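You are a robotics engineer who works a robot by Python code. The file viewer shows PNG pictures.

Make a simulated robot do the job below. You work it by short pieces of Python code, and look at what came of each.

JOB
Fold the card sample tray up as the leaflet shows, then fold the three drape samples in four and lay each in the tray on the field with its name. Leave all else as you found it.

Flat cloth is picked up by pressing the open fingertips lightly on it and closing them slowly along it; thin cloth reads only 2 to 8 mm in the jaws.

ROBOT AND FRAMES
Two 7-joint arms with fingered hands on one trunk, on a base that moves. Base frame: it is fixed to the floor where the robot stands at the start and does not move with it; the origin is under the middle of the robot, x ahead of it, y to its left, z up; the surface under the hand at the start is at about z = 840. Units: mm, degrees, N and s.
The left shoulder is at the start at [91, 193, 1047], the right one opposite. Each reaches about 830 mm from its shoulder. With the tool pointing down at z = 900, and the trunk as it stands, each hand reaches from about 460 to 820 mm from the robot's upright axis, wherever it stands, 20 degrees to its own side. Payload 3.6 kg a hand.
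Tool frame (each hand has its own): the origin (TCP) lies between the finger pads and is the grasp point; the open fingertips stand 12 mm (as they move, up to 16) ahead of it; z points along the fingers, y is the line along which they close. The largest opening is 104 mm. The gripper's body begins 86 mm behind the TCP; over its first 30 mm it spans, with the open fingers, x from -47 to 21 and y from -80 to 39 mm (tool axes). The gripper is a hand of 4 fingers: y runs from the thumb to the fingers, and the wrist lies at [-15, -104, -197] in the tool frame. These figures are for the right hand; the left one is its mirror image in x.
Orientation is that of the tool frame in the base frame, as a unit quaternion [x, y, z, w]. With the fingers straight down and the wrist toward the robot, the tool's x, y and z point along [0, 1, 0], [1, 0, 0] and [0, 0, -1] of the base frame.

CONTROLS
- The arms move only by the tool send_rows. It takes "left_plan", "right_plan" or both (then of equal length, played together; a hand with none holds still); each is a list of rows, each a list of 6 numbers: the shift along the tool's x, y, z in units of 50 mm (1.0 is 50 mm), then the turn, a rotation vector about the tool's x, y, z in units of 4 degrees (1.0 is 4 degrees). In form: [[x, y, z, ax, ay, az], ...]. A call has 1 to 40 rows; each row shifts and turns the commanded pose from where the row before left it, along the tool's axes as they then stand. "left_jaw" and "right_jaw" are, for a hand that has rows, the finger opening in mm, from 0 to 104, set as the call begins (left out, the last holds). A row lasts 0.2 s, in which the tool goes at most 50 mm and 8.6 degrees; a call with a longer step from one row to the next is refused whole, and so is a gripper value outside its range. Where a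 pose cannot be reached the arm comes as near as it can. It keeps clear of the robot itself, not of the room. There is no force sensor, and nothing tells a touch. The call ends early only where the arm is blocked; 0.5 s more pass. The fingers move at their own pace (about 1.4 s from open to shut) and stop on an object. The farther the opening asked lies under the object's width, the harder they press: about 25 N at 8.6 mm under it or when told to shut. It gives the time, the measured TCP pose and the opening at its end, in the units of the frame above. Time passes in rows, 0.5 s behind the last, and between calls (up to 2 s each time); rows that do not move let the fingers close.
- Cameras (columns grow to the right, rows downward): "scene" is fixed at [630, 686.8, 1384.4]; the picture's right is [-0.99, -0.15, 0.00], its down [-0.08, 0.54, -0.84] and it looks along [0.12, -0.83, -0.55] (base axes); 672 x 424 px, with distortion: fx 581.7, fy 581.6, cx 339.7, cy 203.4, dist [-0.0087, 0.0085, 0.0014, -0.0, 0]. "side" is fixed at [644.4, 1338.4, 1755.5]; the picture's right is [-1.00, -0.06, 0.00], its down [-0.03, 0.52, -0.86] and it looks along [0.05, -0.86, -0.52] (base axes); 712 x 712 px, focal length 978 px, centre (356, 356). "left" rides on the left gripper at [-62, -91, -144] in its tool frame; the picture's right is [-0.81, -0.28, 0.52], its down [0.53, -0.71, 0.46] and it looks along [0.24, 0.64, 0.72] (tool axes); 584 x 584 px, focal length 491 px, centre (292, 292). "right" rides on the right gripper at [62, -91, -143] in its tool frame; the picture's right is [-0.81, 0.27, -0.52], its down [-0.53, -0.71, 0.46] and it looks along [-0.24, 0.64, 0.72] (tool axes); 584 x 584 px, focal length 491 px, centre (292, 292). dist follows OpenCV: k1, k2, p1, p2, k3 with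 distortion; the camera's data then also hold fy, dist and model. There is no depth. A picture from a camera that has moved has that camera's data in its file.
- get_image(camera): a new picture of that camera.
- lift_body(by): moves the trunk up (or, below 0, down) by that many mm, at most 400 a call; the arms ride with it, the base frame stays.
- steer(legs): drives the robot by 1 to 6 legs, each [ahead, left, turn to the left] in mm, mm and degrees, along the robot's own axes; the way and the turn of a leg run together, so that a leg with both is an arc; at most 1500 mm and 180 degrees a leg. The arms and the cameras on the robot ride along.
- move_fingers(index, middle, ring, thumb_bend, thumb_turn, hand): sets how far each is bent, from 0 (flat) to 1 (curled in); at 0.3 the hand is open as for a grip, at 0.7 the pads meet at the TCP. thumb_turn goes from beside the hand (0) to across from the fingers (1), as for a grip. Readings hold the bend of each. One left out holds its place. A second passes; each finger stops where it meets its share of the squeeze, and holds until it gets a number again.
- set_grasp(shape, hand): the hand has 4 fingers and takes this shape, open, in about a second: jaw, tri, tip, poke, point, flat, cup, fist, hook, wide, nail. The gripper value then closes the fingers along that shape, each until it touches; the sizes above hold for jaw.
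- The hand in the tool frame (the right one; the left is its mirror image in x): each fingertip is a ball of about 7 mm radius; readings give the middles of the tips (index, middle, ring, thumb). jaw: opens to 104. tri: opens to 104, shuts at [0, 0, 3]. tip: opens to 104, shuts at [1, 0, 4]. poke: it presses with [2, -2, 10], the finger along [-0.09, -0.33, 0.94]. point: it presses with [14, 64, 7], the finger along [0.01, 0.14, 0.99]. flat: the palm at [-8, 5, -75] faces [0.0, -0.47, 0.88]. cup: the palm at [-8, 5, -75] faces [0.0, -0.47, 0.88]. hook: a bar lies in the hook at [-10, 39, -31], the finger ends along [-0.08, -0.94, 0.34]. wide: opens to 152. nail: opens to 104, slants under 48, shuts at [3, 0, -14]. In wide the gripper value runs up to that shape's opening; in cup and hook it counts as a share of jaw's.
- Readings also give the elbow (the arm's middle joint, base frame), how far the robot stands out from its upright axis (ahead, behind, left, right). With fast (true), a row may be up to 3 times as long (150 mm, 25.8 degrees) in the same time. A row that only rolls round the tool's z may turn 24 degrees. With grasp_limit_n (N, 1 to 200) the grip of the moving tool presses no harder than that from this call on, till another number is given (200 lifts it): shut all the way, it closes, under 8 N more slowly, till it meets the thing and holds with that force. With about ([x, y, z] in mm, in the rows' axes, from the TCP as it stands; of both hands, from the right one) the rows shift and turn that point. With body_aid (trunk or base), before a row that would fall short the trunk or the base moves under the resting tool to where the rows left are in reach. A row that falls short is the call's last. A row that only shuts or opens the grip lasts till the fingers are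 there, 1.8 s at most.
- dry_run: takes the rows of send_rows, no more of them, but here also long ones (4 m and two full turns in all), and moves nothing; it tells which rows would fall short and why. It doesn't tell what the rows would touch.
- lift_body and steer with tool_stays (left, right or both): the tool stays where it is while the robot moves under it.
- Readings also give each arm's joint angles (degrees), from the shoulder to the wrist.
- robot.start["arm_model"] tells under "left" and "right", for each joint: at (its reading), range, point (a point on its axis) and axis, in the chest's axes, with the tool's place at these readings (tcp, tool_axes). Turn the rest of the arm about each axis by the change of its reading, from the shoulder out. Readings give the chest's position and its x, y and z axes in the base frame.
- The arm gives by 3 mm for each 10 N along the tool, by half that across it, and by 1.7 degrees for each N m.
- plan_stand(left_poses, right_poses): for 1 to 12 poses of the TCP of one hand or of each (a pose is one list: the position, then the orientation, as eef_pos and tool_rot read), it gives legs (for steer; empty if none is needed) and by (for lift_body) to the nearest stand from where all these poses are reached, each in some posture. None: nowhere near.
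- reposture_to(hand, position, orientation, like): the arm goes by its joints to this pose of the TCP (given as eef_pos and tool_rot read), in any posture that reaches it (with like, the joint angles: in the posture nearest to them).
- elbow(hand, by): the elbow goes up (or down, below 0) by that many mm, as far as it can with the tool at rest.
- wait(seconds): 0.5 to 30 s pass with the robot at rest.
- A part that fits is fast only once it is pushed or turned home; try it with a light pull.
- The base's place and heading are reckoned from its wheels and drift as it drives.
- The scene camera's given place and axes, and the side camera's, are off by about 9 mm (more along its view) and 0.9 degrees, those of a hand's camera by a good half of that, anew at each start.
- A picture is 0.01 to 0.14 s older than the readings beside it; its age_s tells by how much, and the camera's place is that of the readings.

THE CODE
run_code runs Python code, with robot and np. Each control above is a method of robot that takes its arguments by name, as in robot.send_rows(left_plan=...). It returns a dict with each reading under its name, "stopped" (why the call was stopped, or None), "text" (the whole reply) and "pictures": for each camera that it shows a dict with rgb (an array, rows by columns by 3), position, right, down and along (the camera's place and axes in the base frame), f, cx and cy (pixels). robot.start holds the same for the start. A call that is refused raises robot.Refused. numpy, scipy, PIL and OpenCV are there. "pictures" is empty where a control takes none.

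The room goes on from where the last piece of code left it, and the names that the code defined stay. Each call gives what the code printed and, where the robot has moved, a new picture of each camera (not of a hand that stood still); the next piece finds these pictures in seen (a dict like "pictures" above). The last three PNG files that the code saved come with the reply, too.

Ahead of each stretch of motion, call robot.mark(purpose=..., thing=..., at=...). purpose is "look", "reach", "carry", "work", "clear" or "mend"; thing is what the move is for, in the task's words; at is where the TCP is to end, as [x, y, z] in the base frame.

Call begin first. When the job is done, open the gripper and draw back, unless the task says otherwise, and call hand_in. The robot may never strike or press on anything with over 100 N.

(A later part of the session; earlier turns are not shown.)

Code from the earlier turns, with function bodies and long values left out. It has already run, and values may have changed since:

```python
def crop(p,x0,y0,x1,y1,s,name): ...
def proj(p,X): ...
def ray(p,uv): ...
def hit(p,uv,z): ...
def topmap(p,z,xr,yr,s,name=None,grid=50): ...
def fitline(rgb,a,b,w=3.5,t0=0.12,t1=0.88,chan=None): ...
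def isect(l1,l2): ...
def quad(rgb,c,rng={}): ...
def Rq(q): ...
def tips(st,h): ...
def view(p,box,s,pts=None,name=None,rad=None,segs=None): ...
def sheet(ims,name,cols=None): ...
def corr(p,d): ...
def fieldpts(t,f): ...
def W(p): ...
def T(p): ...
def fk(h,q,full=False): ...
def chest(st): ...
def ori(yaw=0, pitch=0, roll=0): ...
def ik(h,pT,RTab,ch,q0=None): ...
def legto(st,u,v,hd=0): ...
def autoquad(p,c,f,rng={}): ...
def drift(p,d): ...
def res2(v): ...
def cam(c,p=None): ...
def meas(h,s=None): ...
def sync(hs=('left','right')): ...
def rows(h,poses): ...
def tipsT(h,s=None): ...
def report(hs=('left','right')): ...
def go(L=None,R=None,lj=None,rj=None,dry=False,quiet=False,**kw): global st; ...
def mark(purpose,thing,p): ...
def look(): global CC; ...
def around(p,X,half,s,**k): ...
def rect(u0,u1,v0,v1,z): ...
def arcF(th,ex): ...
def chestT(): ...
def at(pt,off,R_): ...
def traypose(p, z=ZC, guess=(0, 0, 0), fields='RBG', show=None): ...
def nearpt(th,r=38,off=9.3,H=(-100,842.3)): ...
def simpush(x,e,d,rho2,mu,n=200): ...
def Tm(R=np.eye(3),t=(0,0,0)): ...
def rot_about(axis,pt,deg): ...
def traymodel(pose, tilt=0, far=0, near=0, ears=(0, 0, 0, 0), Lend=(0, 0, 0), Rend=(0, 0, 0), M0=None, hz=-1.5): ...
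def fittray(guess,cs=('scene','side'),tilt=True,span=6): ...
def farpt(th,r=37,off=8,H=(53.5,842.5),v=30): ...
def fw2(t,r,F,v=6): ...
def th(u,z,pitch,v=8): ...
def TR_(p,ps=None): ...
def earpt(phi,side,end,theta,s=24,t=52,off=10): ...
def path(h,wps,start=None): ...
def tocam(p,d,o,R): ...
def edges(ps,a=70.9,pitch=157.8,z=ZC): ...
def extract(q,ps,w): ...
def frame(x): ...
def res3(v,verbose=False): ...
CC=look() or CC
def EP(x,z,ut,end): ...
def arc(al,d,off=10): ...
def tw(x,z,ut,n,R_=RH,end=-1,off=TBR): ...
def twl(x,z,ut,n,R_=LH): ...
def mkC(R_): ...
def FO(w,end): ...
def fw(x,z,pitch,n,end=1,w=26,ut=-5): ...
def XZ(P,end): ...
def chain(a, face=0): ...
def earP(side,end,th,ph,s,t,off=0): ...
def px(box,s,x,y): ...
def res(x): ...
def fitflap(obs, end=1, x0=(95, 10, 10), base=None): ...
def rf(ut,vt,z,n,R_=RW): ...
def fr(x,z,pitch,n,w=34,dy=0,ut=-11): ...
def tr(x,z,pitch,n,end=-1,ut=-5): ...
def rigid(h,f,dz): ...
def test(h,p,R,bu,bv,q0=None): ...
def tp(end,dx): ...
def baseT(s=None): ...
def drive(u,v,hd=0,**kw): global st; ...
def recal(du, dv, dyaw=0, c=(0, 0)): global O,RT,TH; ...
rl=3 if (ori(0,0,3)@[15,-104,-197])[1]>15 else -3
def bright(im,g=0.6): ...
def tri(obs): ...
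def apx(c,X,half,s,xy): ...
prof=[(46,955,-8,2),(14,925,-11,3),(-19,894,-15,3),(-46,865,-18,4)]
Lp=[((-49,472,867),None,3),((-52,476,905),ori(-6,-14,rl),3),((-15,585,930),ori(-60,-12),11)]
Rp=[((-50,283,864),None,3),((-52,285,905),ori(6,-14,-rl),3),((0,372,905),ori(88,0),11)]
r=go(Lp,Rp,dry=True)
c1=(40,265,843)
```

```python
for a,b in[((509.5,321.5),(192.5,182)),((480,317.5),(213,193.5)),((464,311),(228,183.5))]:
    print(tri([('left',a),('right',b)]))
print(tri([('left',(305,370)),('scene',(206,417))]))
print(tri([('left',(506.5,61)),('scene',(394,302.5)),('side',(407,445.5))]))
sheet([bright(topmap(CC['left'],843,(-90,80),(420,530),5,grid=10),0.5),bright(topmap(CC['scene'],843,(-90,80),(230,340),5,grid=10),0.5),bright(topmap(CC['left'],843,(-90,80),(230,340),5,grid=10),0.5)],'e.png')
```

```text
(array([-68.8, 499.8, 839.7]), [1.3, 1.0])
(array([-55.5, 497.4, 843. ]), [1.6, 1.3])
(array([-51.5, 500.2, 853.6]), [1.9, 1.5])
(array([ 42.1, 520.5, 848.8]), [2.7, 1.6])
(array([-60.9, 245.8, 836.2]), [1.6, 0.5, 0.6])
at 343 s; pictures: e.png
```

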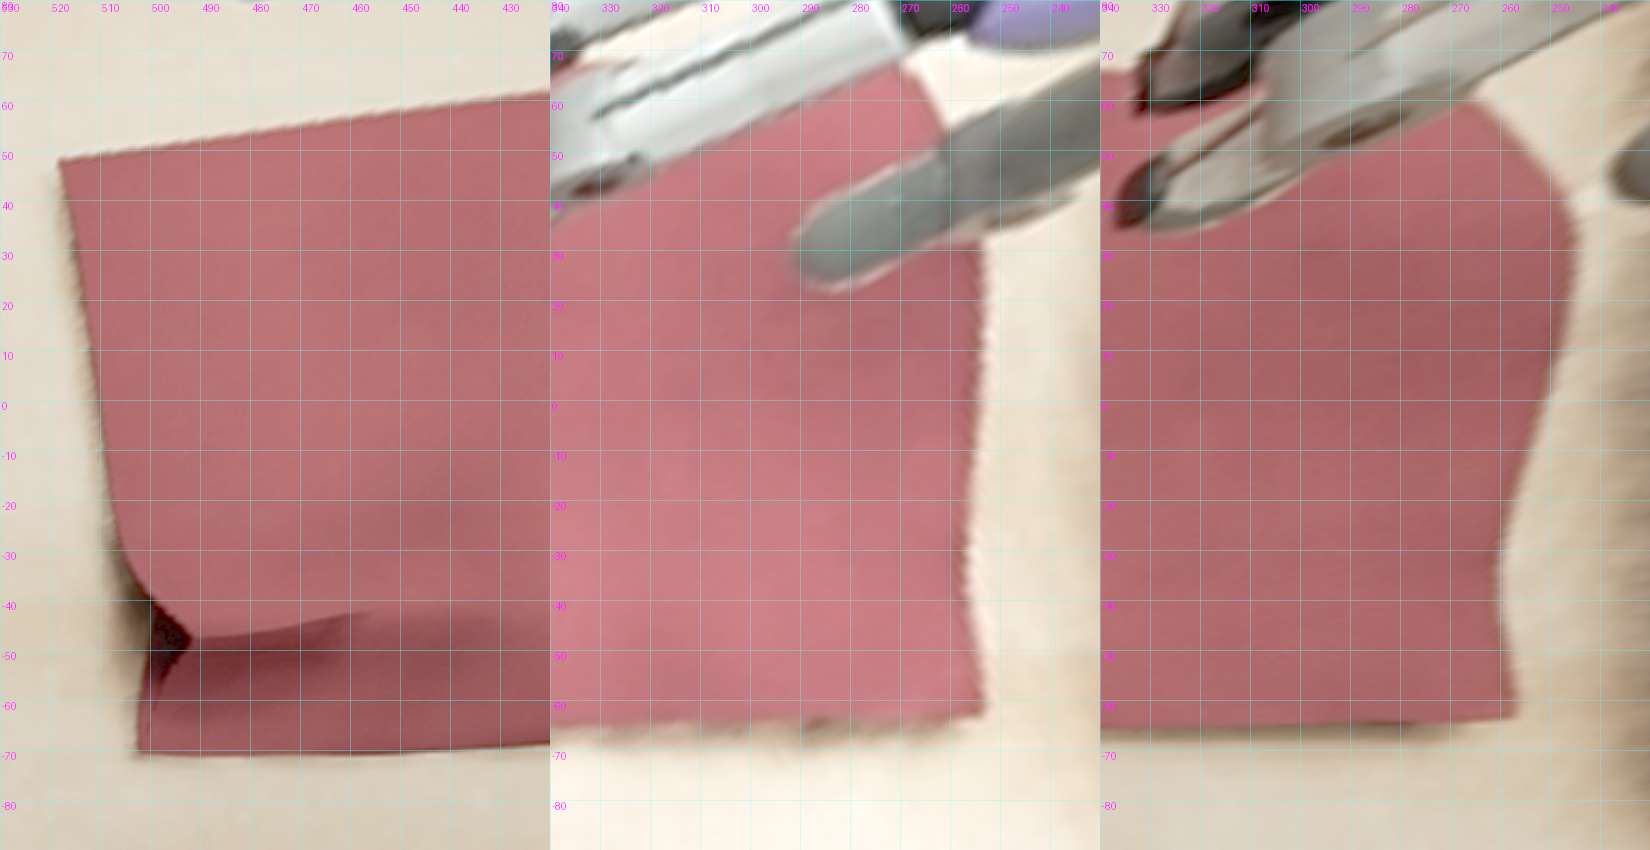

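```python
R2=ori(91,-0.3,-3)
mark('reach','red velour sample',(-10,381,851))
go(None,[((-9,380,868),R2,3),((-10,381,850.5),R2,3)])
look(); C0=dict(CC)
go(None,[(None,None,9)],rj=0,grasp_limit_n=7)
look()
sheet([topmap(c[k],844,(-110,120),(210,540),2.7,grid=50) for k in('left','scene') for c in(C0,CC)],'g.png',2)
```

```text
t 344.7 stopped None
right pos [-10.6 383.2 852.9] err [-0.6  2.2  2.4] rot err [ 0.2 -0.4 -0.1] open 55.6 q [111.6, 19.0, -67.1, 77.4, 93.1, -72.8, -39.1]
   tips [[-16.7, 418.7, 848.6], [-0.4, 418.7, 850.3], [16.0, 418.2, 853.8], [-8.5, 347.7, 849.7]] tool [[5.8, 35.5, 4.2], [-10.6, 35.3, 3.5], [-27.2, 34.5, 1.0], [-1.4, -35.6, 3.0]]
>> right joints allow a turn about the tool's z of: [190.0, -60.0]
t 347.0 stopped None
right pos [-10.8 384.  854.4] err [-0.8  3.   3.9] rot err [ 0.3 -0.6 -0.1] open 0.0 q [111.7, 19.0, -67.0, 77.5, 93.2, -72.7, -39.0]
   tips [[-17.3, 388.2, 850.0], [0.9, 388.7, 850.2], [16.9, 385.3, 855.1], [-8.7, 371.4, 851.2]] tool [[6.7, 4.2, 4.0], [-11.5, 4.4, 5.0], [-27.7, 0.8, 1.1], [-1.7, -12.7, 3.2]]
>> right joints allow a turn about the tool's z of: [190.0, -60.0]
at 348 s; pictures: scene, right, side, g.png
```

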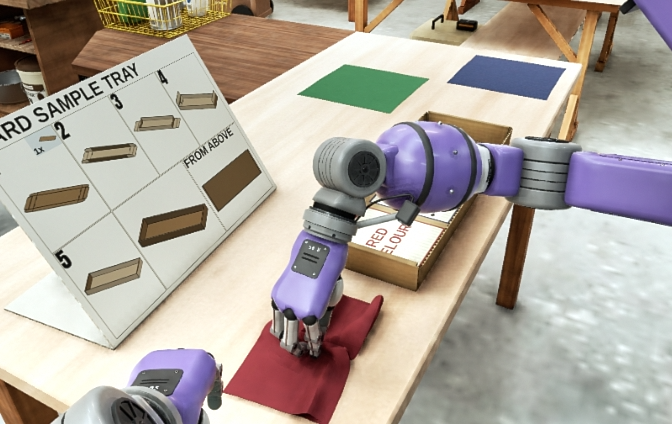

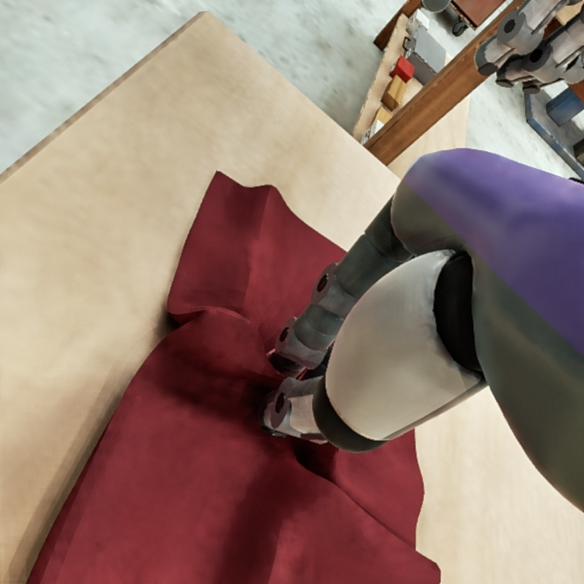

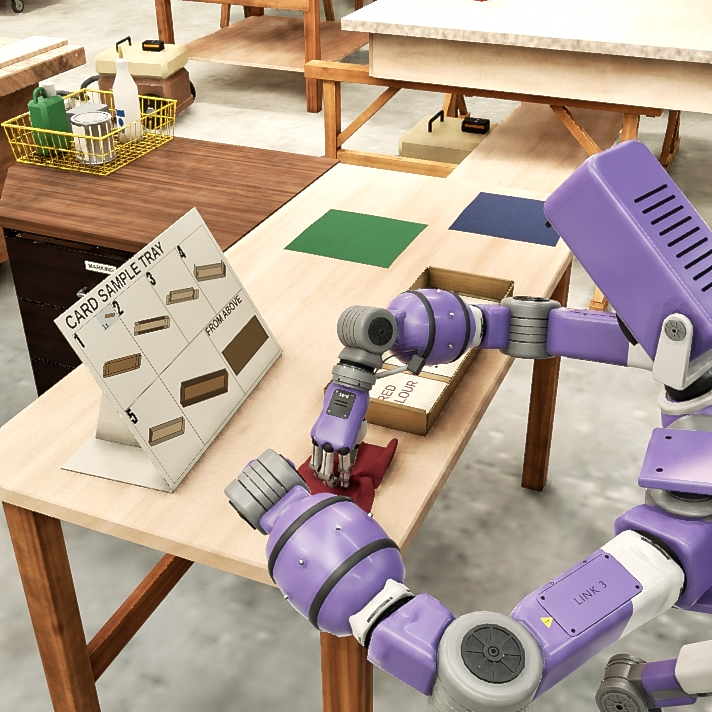

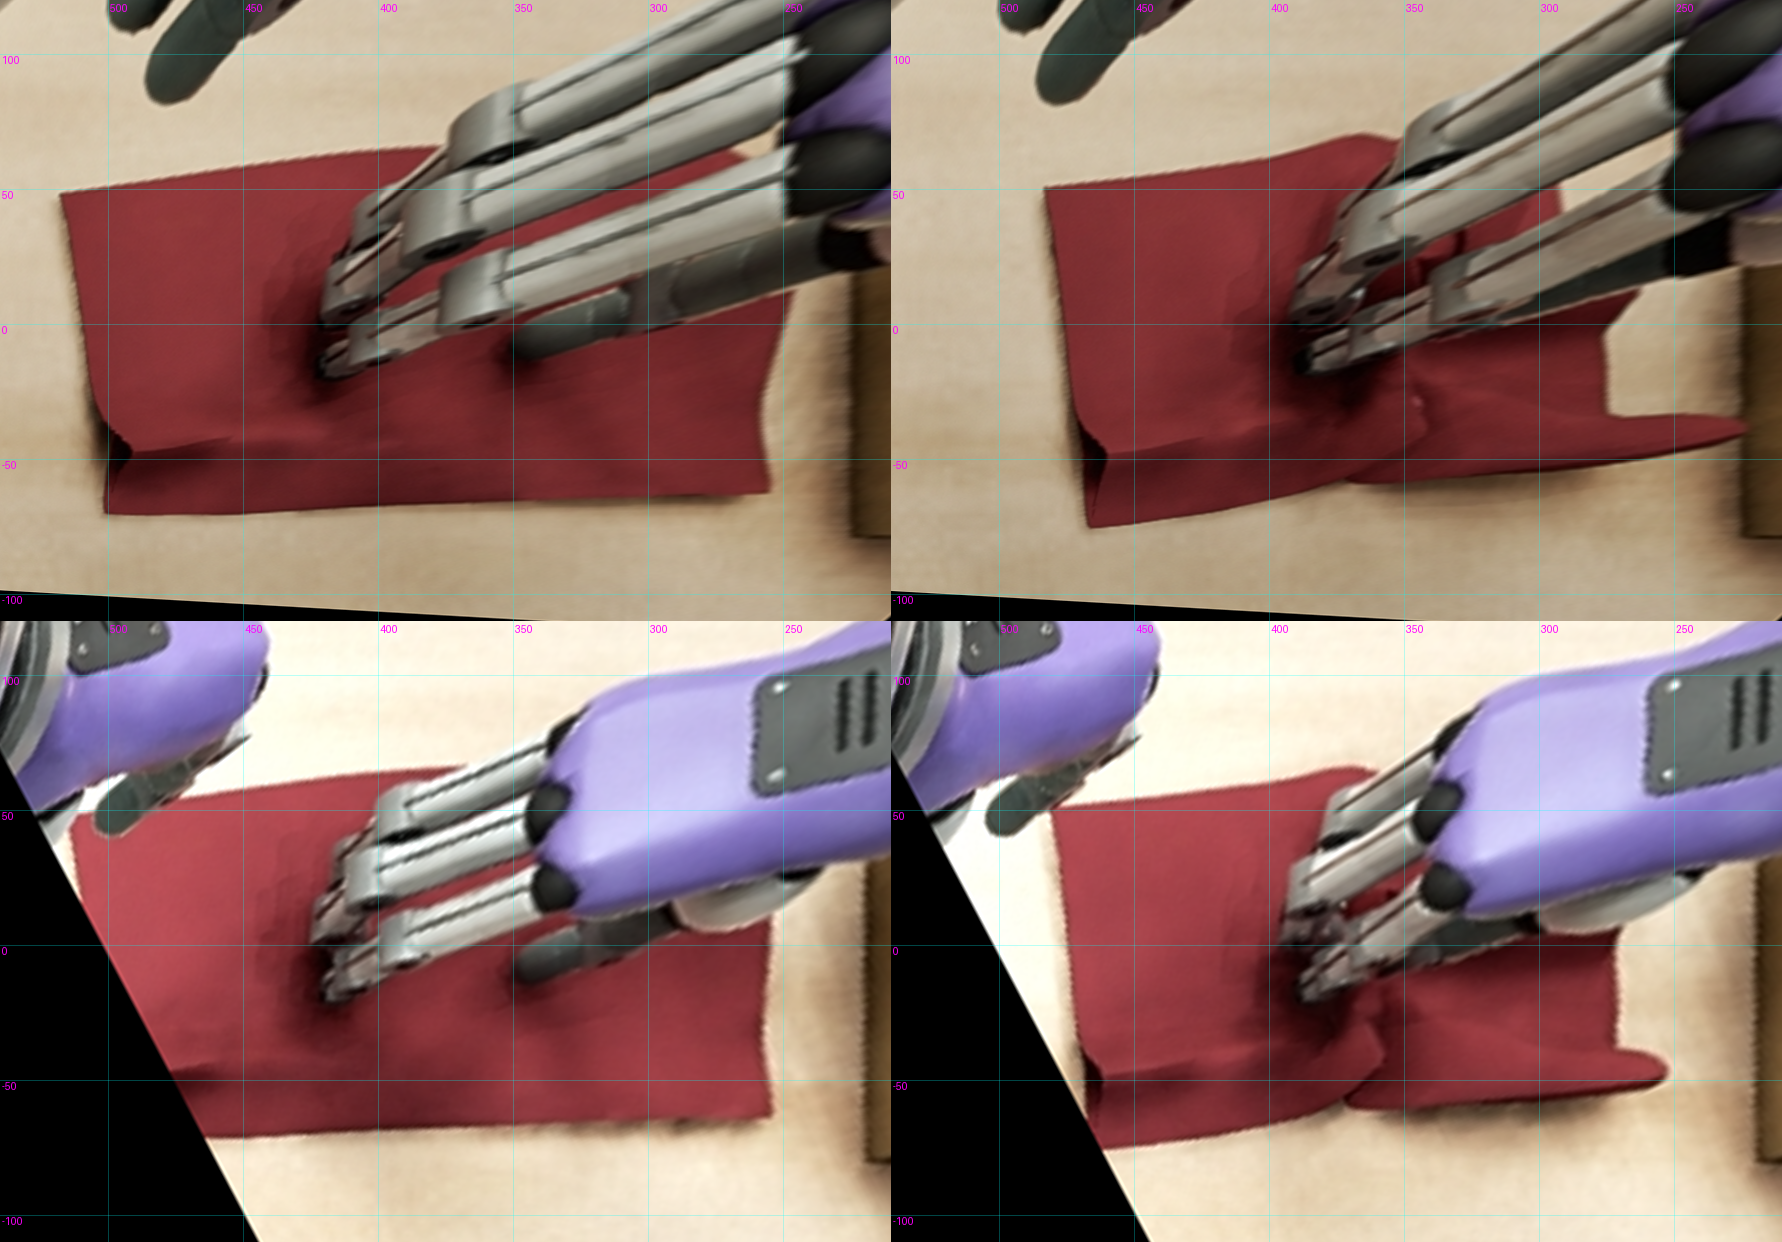

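```python
mark('work','red velour sample',(0,365,1000))
go(None,[((-10,381,862),R2,2),((-8,380,925),ori(91,-2,-2),4),((0,368,1000),ori(90,-5,0),5)])
look()
c0=(0,370,930)
sheet([bright(around(CC['left'],c0,150,3)),bright(around(CC['scene'],c0,90,5)),bright(around(CC['side'],c0,90,5)),bright(view(CC['right'],(0,200,384,584),2.3))],'e.png',2)
```

```text
t 350.5 stopped None
right pos [  -1.1  369.4 1001.9] err [-1.1  1.4  1.9] rot err [-0.  -0.5 -0.2] open 0.0 q [124.8, 16.2, -58.7, 66.3, 103.1, -85.2, -38.0]
   tips [[-6.7, 372.2, 997.9], [9.9, 372.7, 998.0], [27.0, 369.5, 1001.3], [0.2, 357.5, 997.7]] tool [[5.6, 2.4, 4.2], [-11.0, 2.9, 4.3], [-28.1, 0.1, 0.9], [-1.3, -12.3, 3.2]]
>> right joints allow a turn about the tool's z of: [180.0, -30.0]
at 354 s; pictures: scene, right, side, e.png
```

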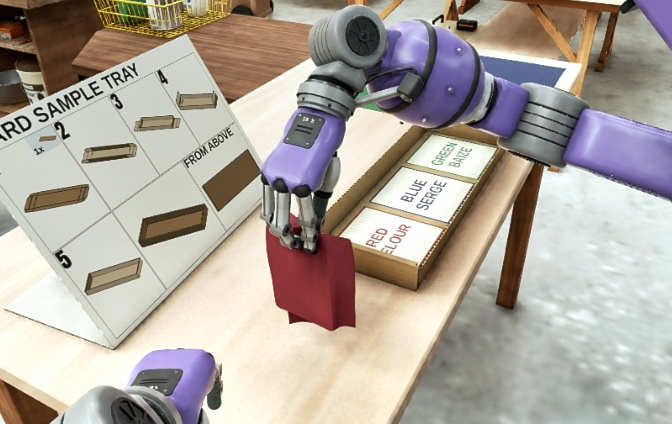

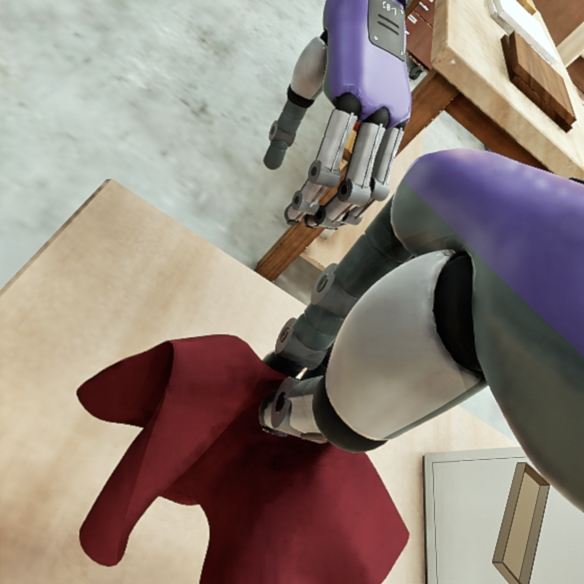

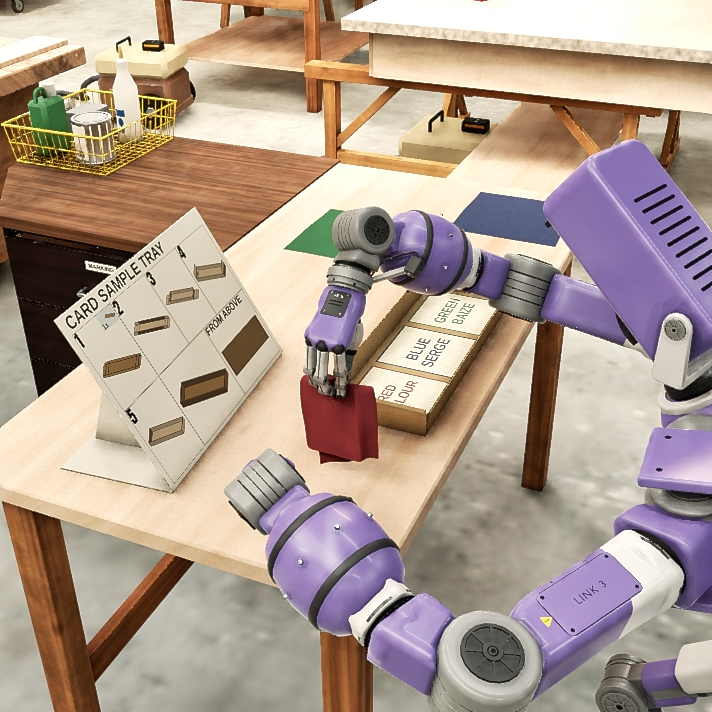

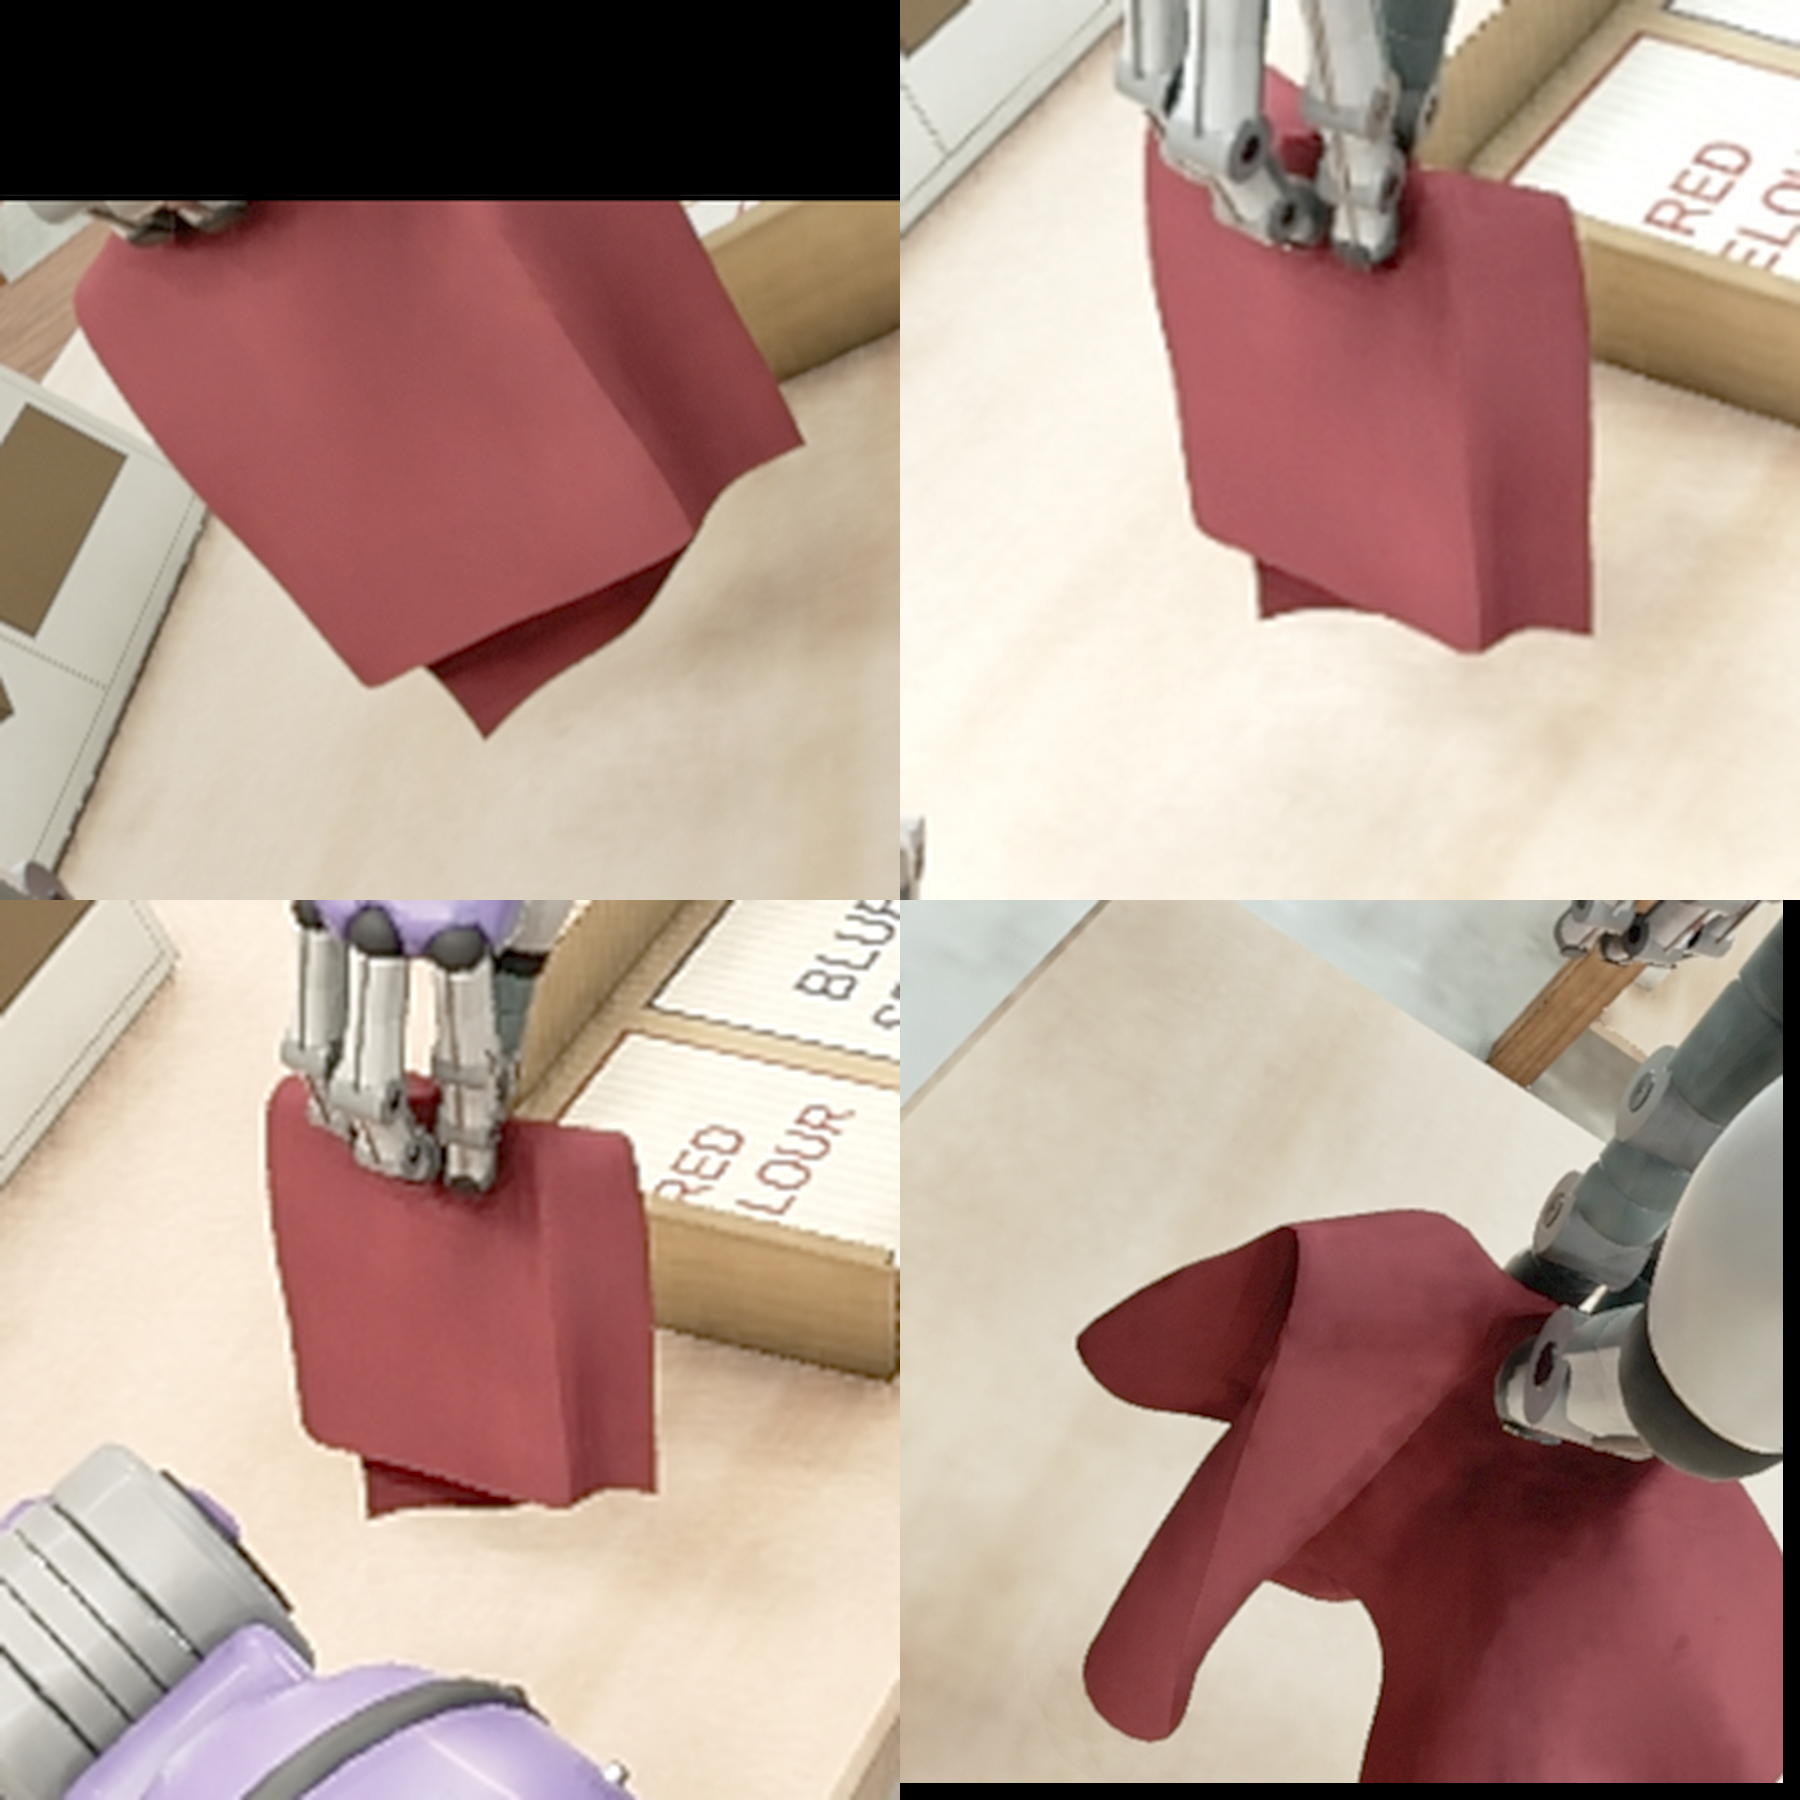

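```python
Rp=[((-3,290,985),ori(90,-7,0),3),((-3,210,950),ori(90,-11,0),4),((-3,150,917),ori(90,-14,0),4),((-3,108,887),ori(90,-17,0),3),((-3,82,867),ori(90,-18,0),3)]
r=go(None,Rp,dry=True)
if 'every row' in r['text']:
    mark('carry','red velour sample',Rp[-1][0])
    go(None,Rp)
    look()
    c0=(5,126,850)
    sheet([bright(around(CC['left'],c0,100,4.5)),bright(around(CC['scene'],c0,75,6)),bright(around(CC['side'],c0,75,6)),bright(view(CC['right'],(0,0,584,584),1.5))],'e.png',2)
```

```text
right rows 17 max step [29.5  1. ]
every row is in reach
right fingertips at the last pose, as now bent (base frame): [[646.0, -67.0, 865.0], [662.0, -72.0, 865.0], [677.0, -81.0, 867.0], [648.0, -82.0, 860.0]]
t 358.0 stopped None
right pos [ -3.3  83.6 867.5] err [-0.3  1.6  0.5] rot err [ 0.3 -0.2 -0.1] open 0.0 q [101.7, 46.4, -45.9, 59.3, 117.4, -94.7, -77.7]
   tips [[-8.9, 87.2, 864.2], [7.7, 87.7, 864.4], [24.8, 84.0, 866.8], [-2.0, 73.0, 860.6]] tool [[5.6, 2.4, 4.2], [-11.0, 2.9, 4.3], [-28.1, 0.1, 0.9], [-1.3, -12.3, 3.2]]
>> right joints allow a turn about the tool's z of: [250.0, -30.0]
at 358 s; pictures: scene, right, side, e.png
```

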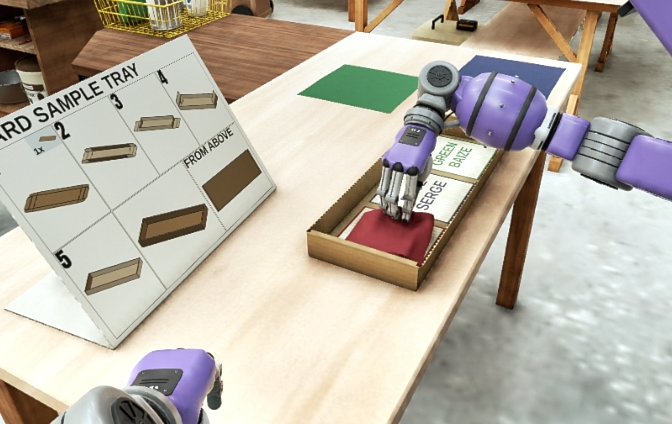

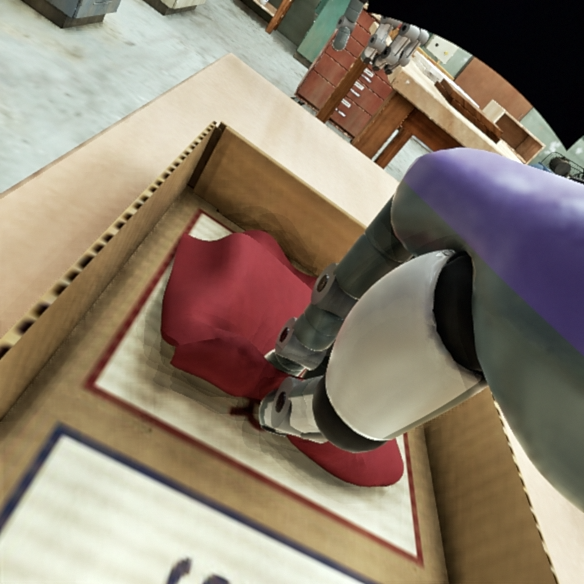

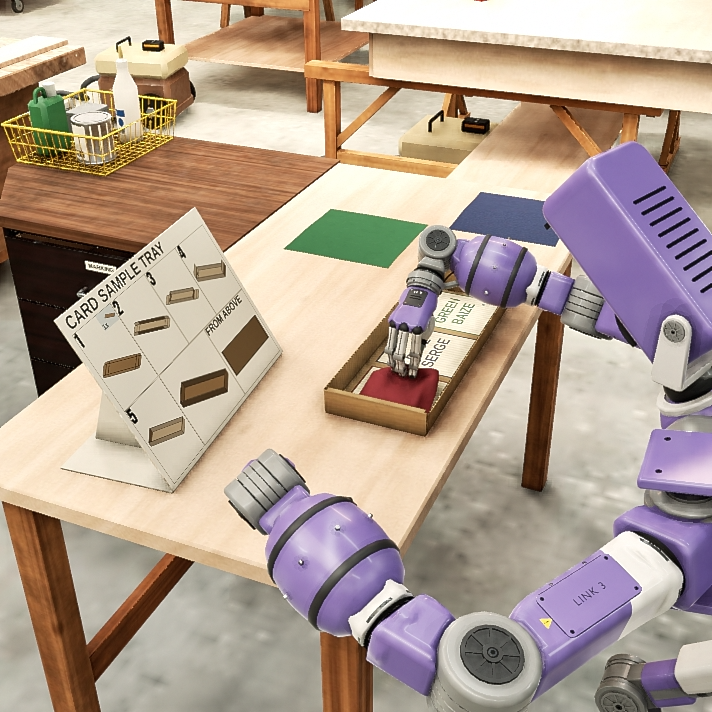

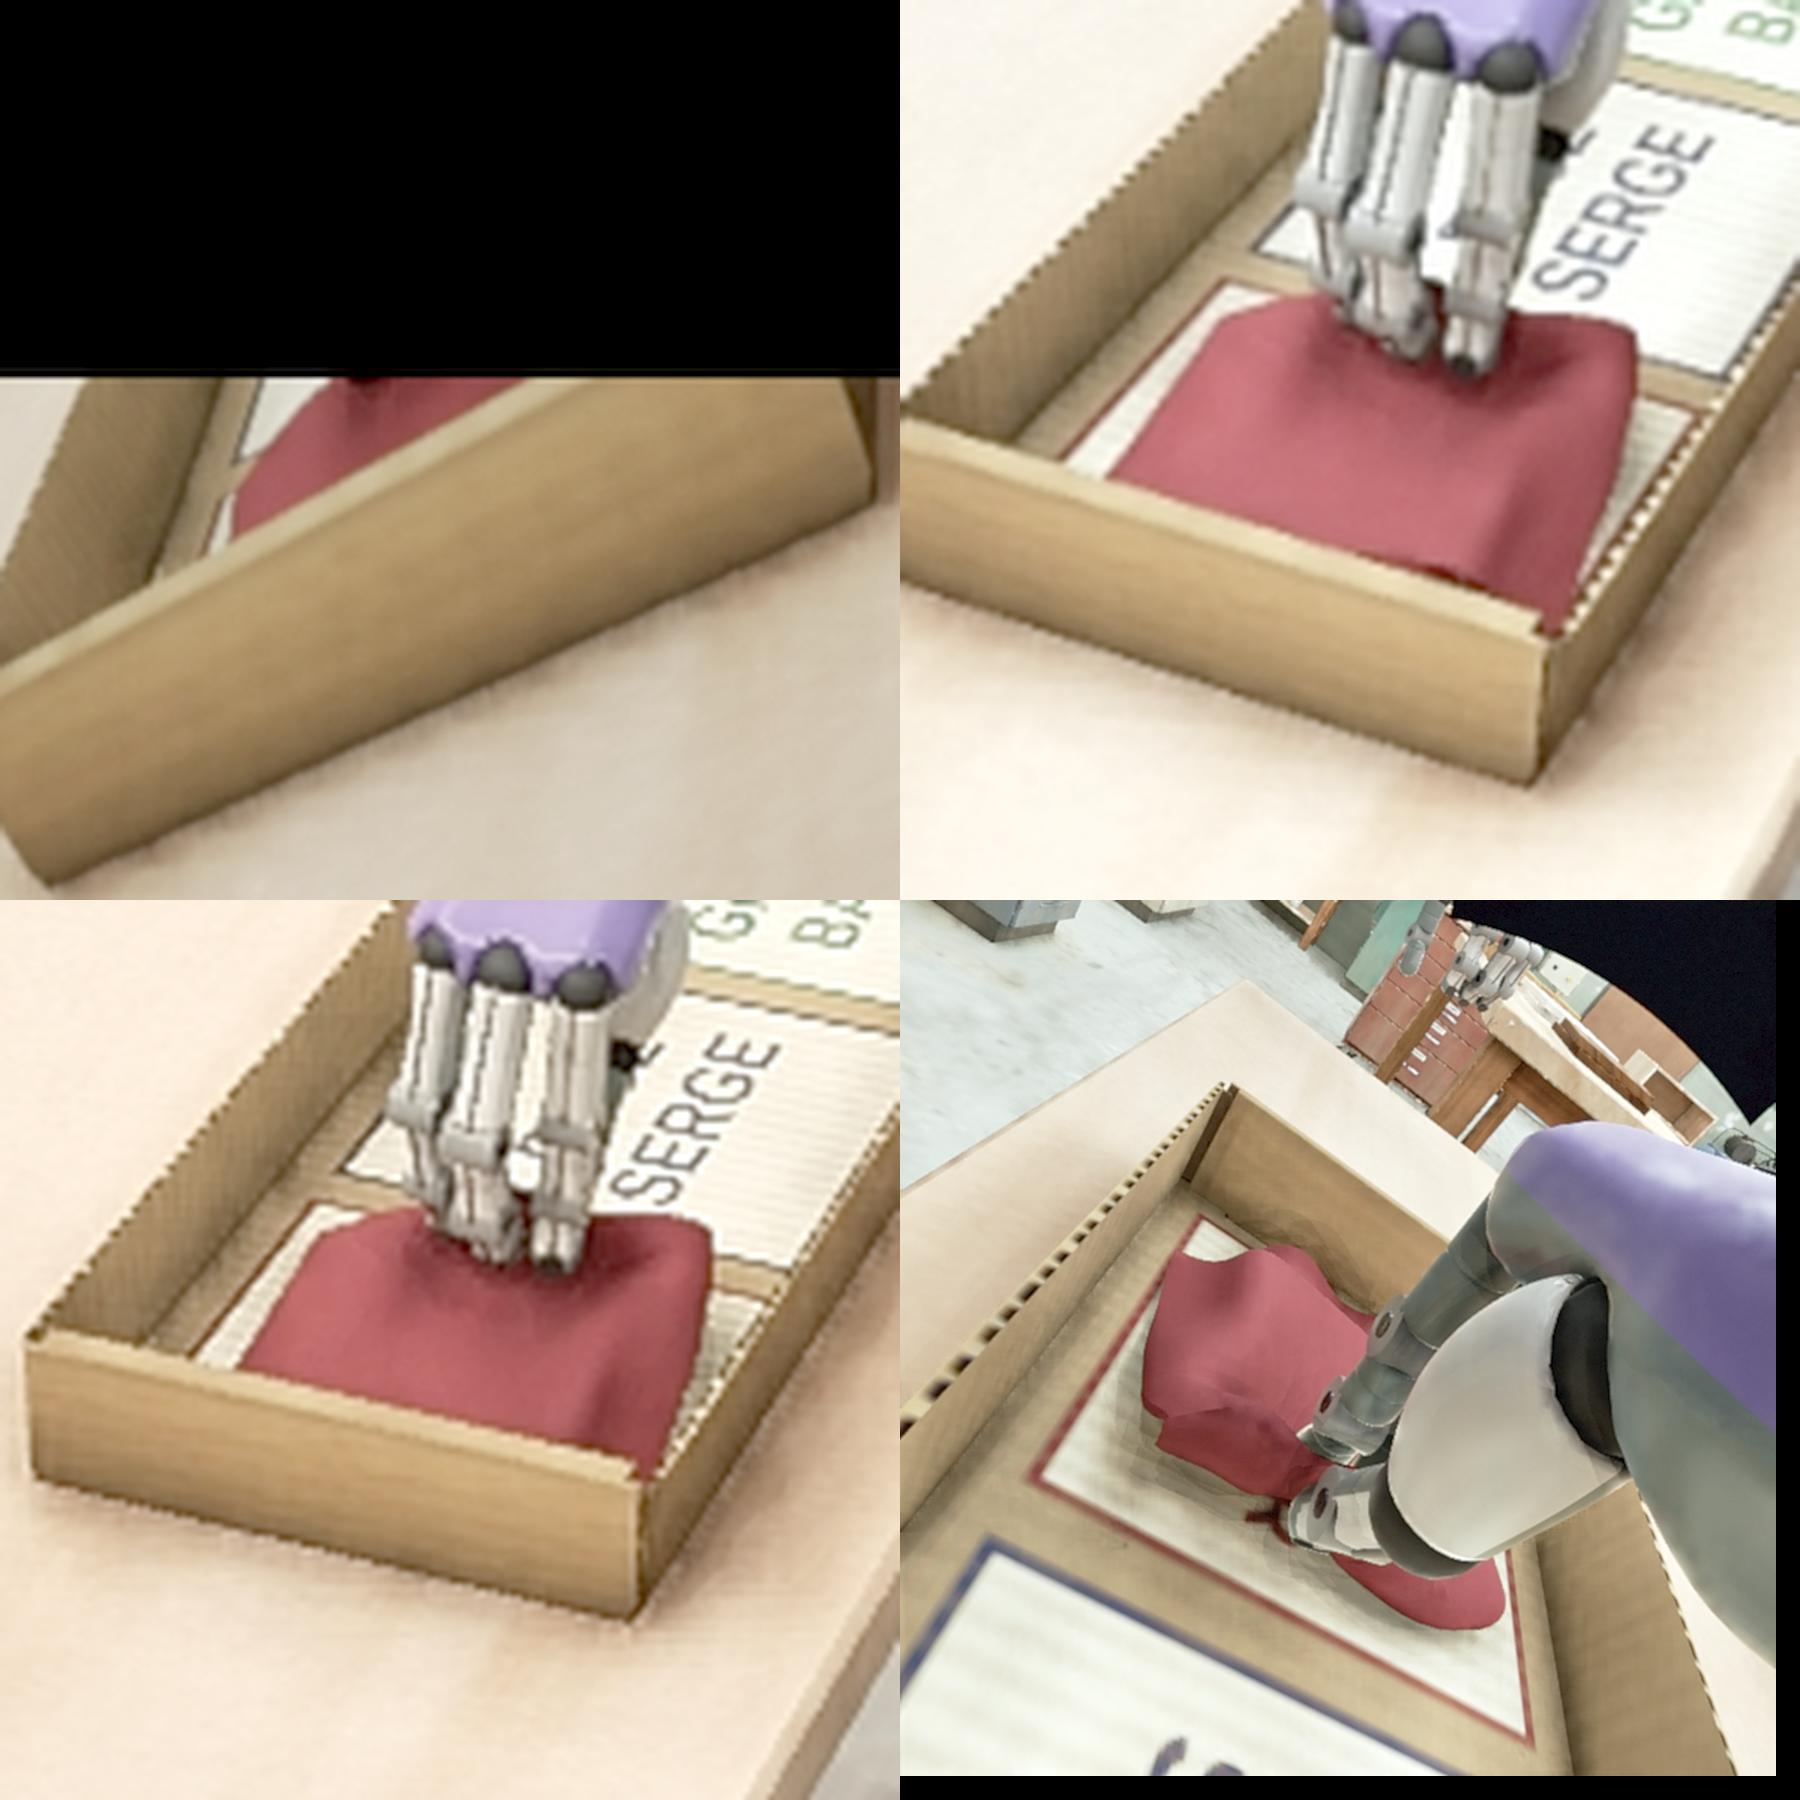

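```python
Rp=[((-1,78,868),ori(90,-17,0),3),((0,72,895),ori(88,-14,0),3),((20,60,950),ori(70,-10,0),4)]
mark('clear','red velour sample',Rp[-1][0])
go(None,Rp,rj=52)
look()
c0=(5,126,850)
sheet([bright(topmap(CC['right'],850,(-100,110),(10,230),4,grid=50)),bright(around(CC['scene'],c0,75,6)),bright(around(CC['side'],c0,75,6)),bright(view(CC['right'],(0,100,450,550),2))],'e.png',2)
```

```text
t 360.4 stopped None
right pos [ 18.   61.3 950.5] err [-2.   1.3  0.5] rot err [ 0.2 -0.  -0.4] open 51.0 q [111.8, 51.2, -48.0, 67.8, 108.7, -87.9, -52.7]
   tips [[23.6, 94.8, 951.4], [40.2, 87.6, 953.7], [55.8, 83.7, 956.6], [6.0, 29.6, 941.4]] tool [[6.4, 33.0, 5.0], [-11.7, 32.5, 2.6], [-27.7, 34.7, 0.0], [0.2, -35.0, 2.9]]
>> right joints allow a turn about the tool's z of: [210.0, -40.0]
at 360 s; pictures: scene, right, side, e.png
```

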